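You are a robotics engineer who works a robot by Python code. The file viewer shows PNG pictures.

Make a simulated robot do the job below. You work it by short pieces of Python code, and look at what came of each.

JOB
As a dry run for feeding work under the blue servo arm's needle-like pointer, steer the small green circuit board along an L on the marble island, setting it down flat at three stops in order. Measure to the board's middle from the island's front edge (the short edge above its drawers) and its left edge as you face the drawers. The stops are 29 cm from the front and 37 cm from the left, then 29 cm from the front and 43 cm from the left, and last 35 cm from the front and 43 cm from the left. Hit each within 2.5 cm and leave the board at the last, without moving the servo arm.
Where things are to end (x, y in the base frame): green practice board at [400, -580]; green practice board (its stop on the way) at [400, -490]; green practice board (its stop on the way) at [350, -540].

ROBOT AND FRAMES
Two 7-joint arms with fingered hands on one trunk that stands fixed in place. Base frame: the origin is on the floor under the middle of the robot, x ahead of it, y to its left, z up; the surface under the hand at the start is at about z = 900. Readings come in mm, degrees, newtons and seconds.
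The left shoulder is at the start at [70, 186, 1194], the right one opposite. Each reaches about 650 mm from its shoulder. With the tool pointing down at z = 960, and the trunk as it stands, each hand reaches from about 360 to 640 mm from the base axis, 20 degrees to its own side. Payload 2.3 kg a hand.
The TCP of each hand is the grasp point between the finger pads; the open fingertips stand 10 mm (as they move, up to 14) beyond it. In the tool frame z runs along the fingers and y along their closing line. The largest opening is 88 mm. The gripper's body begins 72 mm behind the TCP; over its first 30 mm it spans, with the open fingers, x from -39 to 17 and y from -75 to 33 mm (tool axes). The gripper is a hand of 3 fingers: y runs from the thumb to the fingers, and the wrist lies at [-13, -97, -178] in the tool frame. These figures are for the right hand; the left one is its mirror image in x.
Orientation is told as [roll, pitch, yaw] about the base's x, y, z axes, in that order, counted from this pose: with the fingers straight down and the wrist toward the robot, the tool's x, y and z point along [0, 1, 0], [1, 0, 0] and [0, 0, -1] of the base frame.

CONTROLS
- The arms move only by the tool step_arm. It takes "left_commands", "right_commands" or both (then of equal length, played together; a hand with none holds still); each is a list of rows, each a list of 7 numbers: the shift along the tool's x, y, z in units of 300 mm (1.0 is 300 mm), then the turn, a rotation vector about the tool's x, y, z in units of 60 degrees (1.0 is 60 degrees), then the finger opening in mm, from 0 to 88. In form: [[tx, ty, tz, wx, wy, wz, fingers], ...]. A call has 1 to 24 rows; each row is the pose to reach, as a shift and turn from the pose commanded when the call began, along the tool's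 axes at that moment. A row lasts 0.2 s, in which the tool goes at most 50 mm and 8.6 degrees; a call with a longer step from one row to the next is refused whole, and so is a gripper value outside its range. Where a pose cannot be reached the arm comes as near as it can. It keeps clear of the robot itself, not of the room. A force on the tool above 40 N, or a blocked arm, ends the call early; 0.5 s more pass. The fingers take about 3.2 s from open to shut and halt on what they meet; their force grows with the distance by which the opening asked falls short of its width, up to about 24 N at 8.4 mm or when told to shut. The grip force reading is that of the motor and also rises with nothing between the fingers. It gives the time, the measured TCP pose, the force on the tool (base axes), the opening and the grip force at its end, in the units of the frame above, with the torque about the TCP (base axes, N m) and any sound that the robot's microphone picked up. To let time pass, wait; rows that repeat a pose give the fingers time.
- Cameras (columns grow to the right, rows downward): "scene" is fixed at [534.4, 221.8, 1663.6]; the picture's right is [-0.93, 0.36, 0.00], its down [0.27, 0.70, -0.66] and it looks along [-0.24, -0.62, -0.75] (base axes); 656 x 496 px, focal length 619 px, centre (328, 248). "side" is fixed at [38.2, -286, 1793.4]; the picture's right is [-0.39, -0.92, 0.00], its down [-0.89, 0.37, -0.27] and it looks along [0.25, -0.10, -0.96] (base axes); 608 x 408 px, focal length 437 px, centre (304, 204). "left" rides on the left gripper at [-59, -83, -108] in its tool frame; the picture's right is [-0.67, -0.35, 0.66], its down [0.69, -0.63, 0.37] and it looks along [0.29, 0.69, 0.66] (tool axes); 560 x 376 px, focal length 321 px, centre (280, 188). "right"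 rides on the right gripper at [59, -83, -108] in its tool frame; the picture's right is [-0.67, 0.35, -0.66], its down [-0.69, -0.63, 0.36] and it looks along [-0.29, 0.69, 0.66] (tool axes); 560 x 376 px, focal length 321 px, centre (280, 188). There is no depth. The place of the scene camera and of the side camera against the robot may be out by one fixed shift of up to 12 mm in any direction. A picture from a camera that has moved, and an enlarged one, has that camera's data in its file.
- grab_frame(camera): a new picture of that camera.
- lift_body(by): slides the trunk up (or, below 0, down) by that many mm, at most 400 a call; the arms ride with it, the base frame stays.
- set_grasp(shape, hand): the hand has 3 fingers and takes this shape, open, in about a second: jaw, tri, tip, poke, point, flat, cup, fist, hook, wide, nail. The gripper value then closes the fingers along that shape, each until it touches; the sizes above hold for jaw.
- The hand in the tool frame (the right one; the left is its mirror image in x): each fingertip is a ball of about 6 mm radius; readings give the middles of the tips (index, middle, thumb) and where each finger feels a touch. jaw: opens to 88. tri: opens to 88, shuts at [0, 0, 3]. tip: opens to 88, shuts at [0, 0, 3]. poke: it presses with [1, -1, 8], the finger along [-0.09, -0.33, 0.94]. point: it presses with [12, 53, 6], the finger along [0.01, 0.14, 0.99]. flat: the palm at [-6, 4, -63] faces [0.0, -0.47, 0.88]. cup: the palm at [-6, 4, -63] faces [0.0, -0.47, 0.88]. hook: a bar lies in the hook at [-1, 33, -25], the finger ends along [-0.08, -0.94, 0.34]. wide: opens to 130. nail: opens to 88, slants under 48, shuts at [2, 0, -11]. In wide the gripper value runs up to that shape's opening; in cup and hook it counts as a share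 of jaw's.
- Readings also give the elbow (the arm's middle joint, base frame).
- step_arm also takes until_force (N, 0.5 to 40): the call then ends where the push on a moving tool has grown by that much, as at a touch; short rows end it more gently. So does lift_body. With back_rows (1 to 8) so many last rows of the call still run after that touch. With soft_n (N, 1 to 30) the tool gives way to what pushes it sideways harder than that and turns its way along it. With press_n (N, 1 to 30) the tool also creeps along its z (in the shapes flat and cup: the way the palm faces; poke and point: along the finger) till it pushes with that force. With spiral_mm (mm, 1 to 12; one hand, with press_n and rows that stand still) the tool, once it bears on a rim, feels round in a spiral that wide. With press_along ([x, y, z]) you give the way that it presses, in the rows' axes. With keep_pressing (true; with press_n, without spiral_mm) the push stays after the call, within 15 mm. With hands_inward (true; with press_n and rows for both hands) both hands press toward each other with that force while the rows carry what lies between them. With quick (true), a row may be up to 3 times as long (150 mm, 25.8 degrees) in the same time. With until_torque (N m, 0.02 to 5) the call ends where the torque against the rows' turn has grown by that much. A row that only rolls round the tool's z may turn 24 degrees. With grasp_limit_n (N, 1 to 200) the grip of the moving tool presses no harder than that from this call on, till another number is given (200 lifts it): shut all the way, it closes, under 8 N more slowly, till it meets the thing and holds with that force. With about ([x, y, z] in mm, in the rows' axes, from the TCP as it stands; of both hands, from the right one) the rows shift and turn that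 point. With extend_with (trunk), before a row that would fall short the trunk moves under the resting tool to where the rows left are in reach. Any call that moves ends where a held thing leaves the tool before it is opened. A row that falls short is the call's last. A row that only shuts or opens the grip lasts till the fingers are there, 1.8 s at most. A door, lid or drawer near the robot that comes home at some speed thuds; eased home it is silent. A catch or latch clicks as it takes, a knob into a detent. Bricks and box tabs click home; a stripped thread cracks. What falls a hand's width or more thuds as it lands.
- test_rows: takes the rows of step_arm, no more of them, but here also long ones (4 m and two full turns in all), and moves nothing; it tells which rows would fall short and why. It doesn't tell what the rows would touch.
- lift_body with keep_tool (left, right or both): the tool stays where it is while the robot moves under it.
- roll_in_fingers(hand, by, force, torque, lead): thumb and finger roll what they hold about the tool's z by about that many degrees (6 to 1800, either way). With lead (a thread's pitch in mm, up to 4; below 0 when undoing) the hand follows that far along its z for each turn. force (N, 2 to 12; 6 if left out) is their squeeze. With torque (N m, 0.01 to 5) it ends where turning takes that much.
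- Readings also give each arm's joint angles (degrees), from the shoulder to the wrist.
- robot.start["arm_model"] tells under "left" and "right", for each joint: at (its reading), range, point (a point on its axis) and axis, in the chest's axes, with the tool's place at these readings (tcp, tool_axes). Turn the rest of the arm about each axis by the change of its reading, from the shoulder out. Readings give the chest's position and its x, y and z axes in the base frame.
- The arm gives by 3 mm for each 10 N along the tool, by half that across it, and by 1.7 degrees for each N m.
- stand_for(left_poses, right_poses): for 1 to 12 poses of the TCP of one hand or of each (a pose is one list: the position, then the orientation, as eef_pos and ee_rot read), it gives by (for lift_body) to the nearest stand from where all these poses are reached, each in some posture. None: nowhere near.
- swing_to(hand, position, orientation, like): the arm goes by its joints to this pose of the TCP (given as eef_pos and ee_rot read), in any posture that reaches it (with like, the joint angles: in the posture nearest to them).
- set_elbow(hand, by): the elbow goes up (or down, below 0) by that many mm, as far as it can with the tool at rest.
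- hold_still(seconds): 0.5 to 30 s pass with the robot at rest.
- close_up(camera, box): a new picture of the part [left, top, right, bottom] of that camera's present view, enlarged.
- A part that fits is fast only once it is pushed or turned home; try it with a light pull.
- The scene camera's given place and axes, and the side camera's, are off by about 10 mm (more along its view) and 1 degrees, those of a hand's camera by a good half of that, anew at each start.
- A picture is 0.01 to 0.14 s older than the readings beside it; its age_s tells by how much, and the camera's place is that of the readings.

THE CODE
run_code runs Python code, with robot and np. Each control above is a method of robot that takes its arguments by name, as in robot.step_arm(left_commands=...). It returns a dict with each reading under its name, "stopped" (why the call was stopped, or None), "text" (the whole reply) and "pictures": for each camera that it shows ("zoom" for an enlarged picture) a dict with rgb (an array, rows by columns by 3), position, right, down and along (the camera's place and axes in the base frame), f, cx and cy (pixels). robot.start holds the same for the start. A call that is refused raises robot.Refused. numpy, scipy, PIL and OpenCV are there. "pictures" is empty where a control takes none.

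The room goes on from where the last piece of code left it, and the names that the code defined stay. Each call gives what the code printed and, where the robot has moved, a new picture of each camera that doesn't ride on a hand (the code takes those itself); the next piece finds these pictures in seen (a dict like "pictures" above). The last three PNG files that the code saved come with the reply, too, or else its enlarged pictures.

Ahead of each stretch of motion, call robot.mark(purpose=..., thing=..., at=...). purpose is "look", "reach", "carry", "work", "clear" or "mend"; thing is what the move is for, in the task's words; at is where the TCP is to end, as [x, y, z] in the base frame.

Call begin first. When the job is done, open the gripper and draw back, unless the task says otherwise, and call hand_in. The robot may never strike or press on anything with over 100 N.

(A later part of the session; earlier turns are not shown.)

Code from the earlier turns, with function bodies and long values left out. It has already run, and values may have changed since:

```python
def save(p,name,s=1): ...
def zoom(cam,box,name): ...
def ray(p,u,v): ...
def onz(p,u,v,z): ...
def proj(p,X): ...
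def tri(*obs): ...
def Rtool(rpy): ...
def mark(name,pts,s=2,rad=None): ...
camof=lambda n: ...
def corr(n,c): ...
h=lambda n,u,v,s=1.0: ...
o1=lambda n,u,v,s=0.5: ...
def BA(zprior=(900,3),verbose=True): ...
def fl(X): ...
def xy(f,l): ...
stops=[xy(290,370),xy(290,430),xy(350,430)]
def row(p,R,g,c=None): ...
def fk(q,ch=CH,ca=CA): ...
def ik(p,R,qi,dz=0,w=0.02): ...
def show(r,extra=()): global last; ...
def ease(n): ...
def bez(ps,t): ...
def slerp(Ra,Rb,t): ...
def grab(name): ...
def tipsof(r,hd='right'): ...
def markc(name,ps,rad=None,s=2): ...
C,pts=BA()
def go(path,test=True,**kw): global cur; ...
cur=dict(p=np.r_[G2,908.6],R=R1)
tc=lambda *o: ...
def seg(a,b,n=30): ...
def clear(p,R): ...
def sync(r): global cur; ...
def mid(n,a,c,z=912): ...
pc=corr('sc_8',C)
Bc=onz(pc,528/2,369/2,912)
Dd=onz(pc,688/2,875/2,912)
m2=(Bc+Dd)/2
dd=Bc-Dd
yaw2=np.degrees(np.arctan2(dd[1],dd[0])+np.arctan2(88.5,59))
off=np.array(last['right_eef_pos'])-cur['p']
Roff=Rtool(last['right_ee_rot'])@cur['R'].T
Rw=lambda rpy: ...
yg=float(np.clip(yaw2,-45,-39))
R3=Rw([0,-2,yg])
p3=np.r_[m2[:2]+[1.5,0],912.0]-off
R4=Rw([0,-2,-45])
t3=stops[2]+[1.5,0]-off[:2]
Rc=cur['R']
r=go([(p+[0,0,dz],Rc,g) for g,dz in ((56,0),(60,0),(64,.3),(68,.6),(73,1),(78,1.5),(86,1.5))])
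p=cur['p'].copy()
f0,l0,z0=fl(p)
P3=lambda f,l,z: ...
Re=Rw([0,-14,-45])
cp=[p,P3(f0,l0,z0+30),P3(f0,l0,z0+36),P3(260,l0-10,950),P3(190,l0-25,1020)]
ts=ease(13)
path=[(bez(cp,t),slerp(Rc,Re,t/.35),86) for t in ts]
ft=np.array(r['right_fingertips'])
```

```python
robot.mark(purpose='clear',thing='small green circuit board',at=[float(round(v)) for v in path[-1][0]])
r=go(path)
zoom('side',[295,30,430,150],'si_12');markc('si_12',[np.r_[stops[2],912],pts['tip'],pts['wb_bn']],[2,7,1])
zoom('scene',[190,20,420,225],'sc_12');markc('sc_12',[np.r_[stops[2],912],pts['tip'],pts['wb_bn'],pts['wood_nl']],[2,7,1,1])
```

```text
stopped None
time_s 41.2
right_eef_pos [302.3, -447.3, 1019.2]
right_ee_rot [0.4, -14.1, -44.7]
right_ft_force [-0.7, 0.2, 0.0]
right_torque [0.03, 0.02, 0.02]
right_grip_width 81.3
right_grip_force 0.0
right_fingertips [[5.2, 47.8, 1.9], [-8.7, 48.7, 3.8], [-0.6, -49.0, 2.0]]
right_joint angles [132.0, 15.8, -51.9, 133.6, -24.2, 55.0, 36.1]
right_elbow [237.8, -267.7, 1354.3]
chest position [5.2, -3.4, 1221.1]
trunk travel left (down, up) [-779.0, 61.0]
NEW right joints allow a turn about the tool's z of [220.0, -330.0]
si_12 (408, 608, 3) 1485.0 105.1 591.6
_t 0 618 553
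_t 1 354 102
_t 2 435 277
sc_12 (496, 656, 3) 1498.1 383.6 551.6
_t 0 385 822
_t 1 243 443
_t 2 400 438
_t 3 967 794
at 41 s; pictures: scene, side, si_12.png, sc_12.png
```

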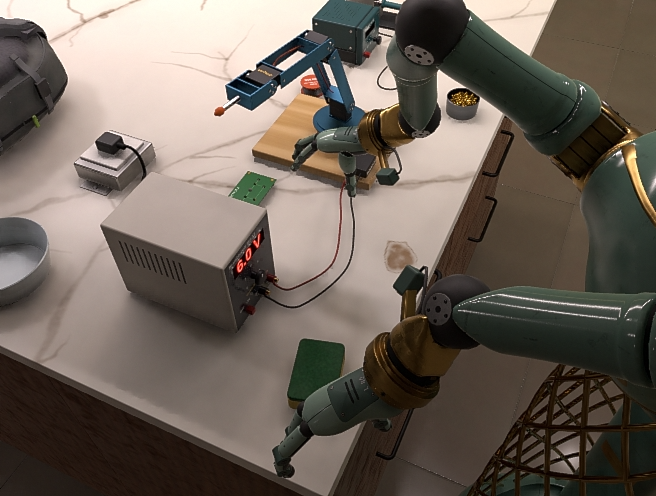

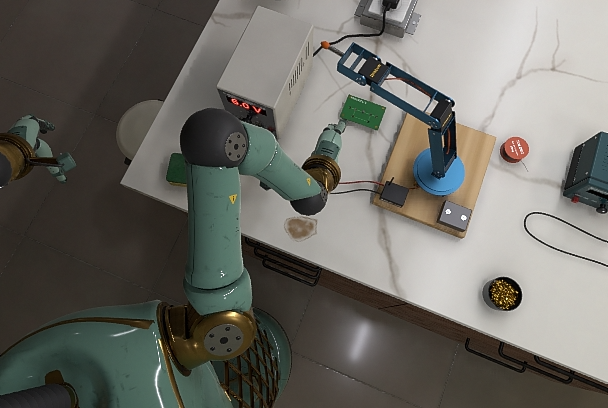

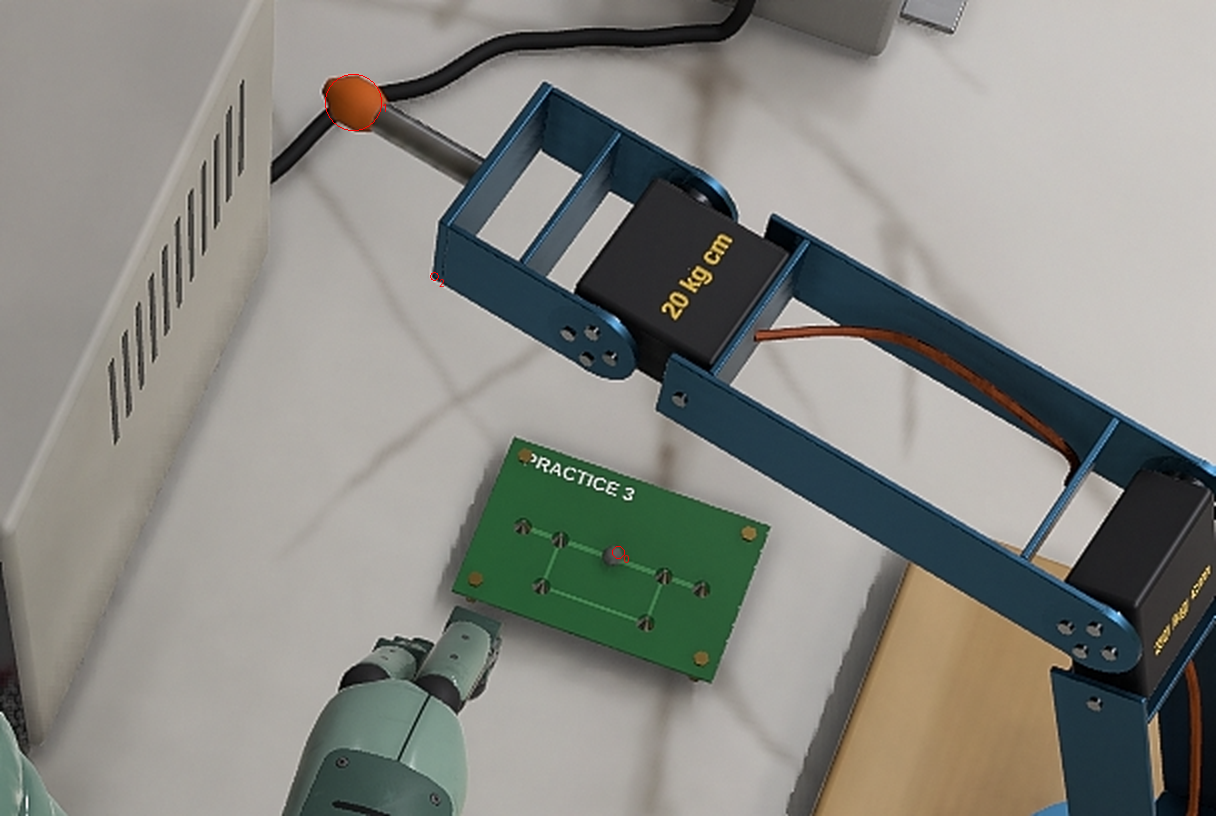

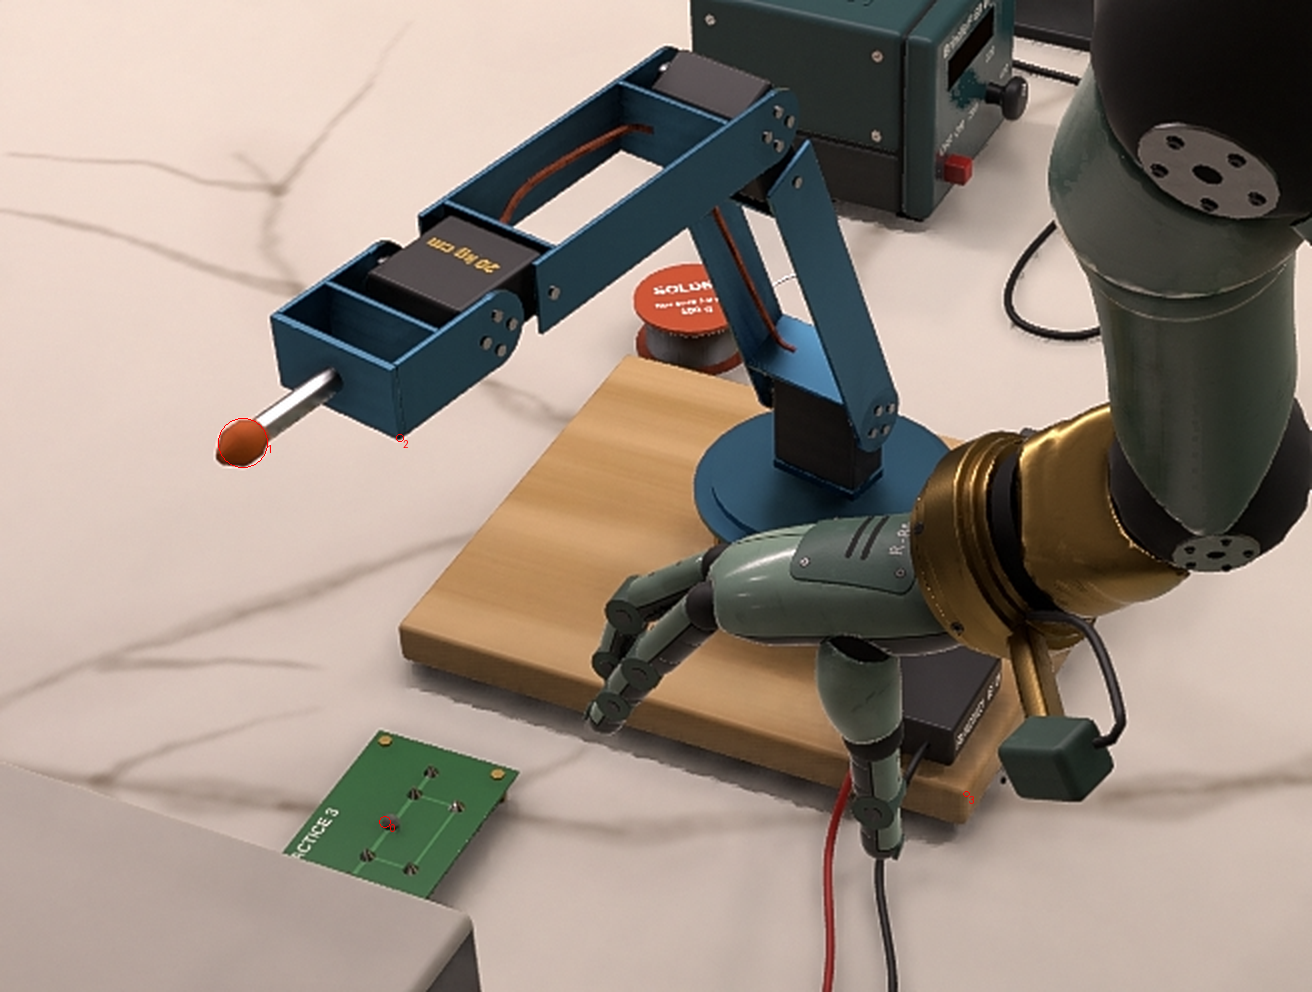

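```python
m=(mid('si_12',(514,437),(711,683))+mid('si_12',(770,526),(453,591)))/2
print(m,fl(m)[:2]-fl(pts['T_corner'])[:2])
print(tc(('si_12',770,526),('sc_12',379,729)),tc(('si_12',711,683),('sc_12',519,771)))
```

```text
[ 396.39 -576.65  912.  ] [347.24 425.73]
(array([ 386.2, -628.6,  913.3]), [0.1, 0.1]) (array([ 343.6, -587.2,  913. ]), [0.0, 0.0])
at 41 s; pictures: none, as the robot has not moved
```

Request:
hand_in()

```text
Handed in.
```

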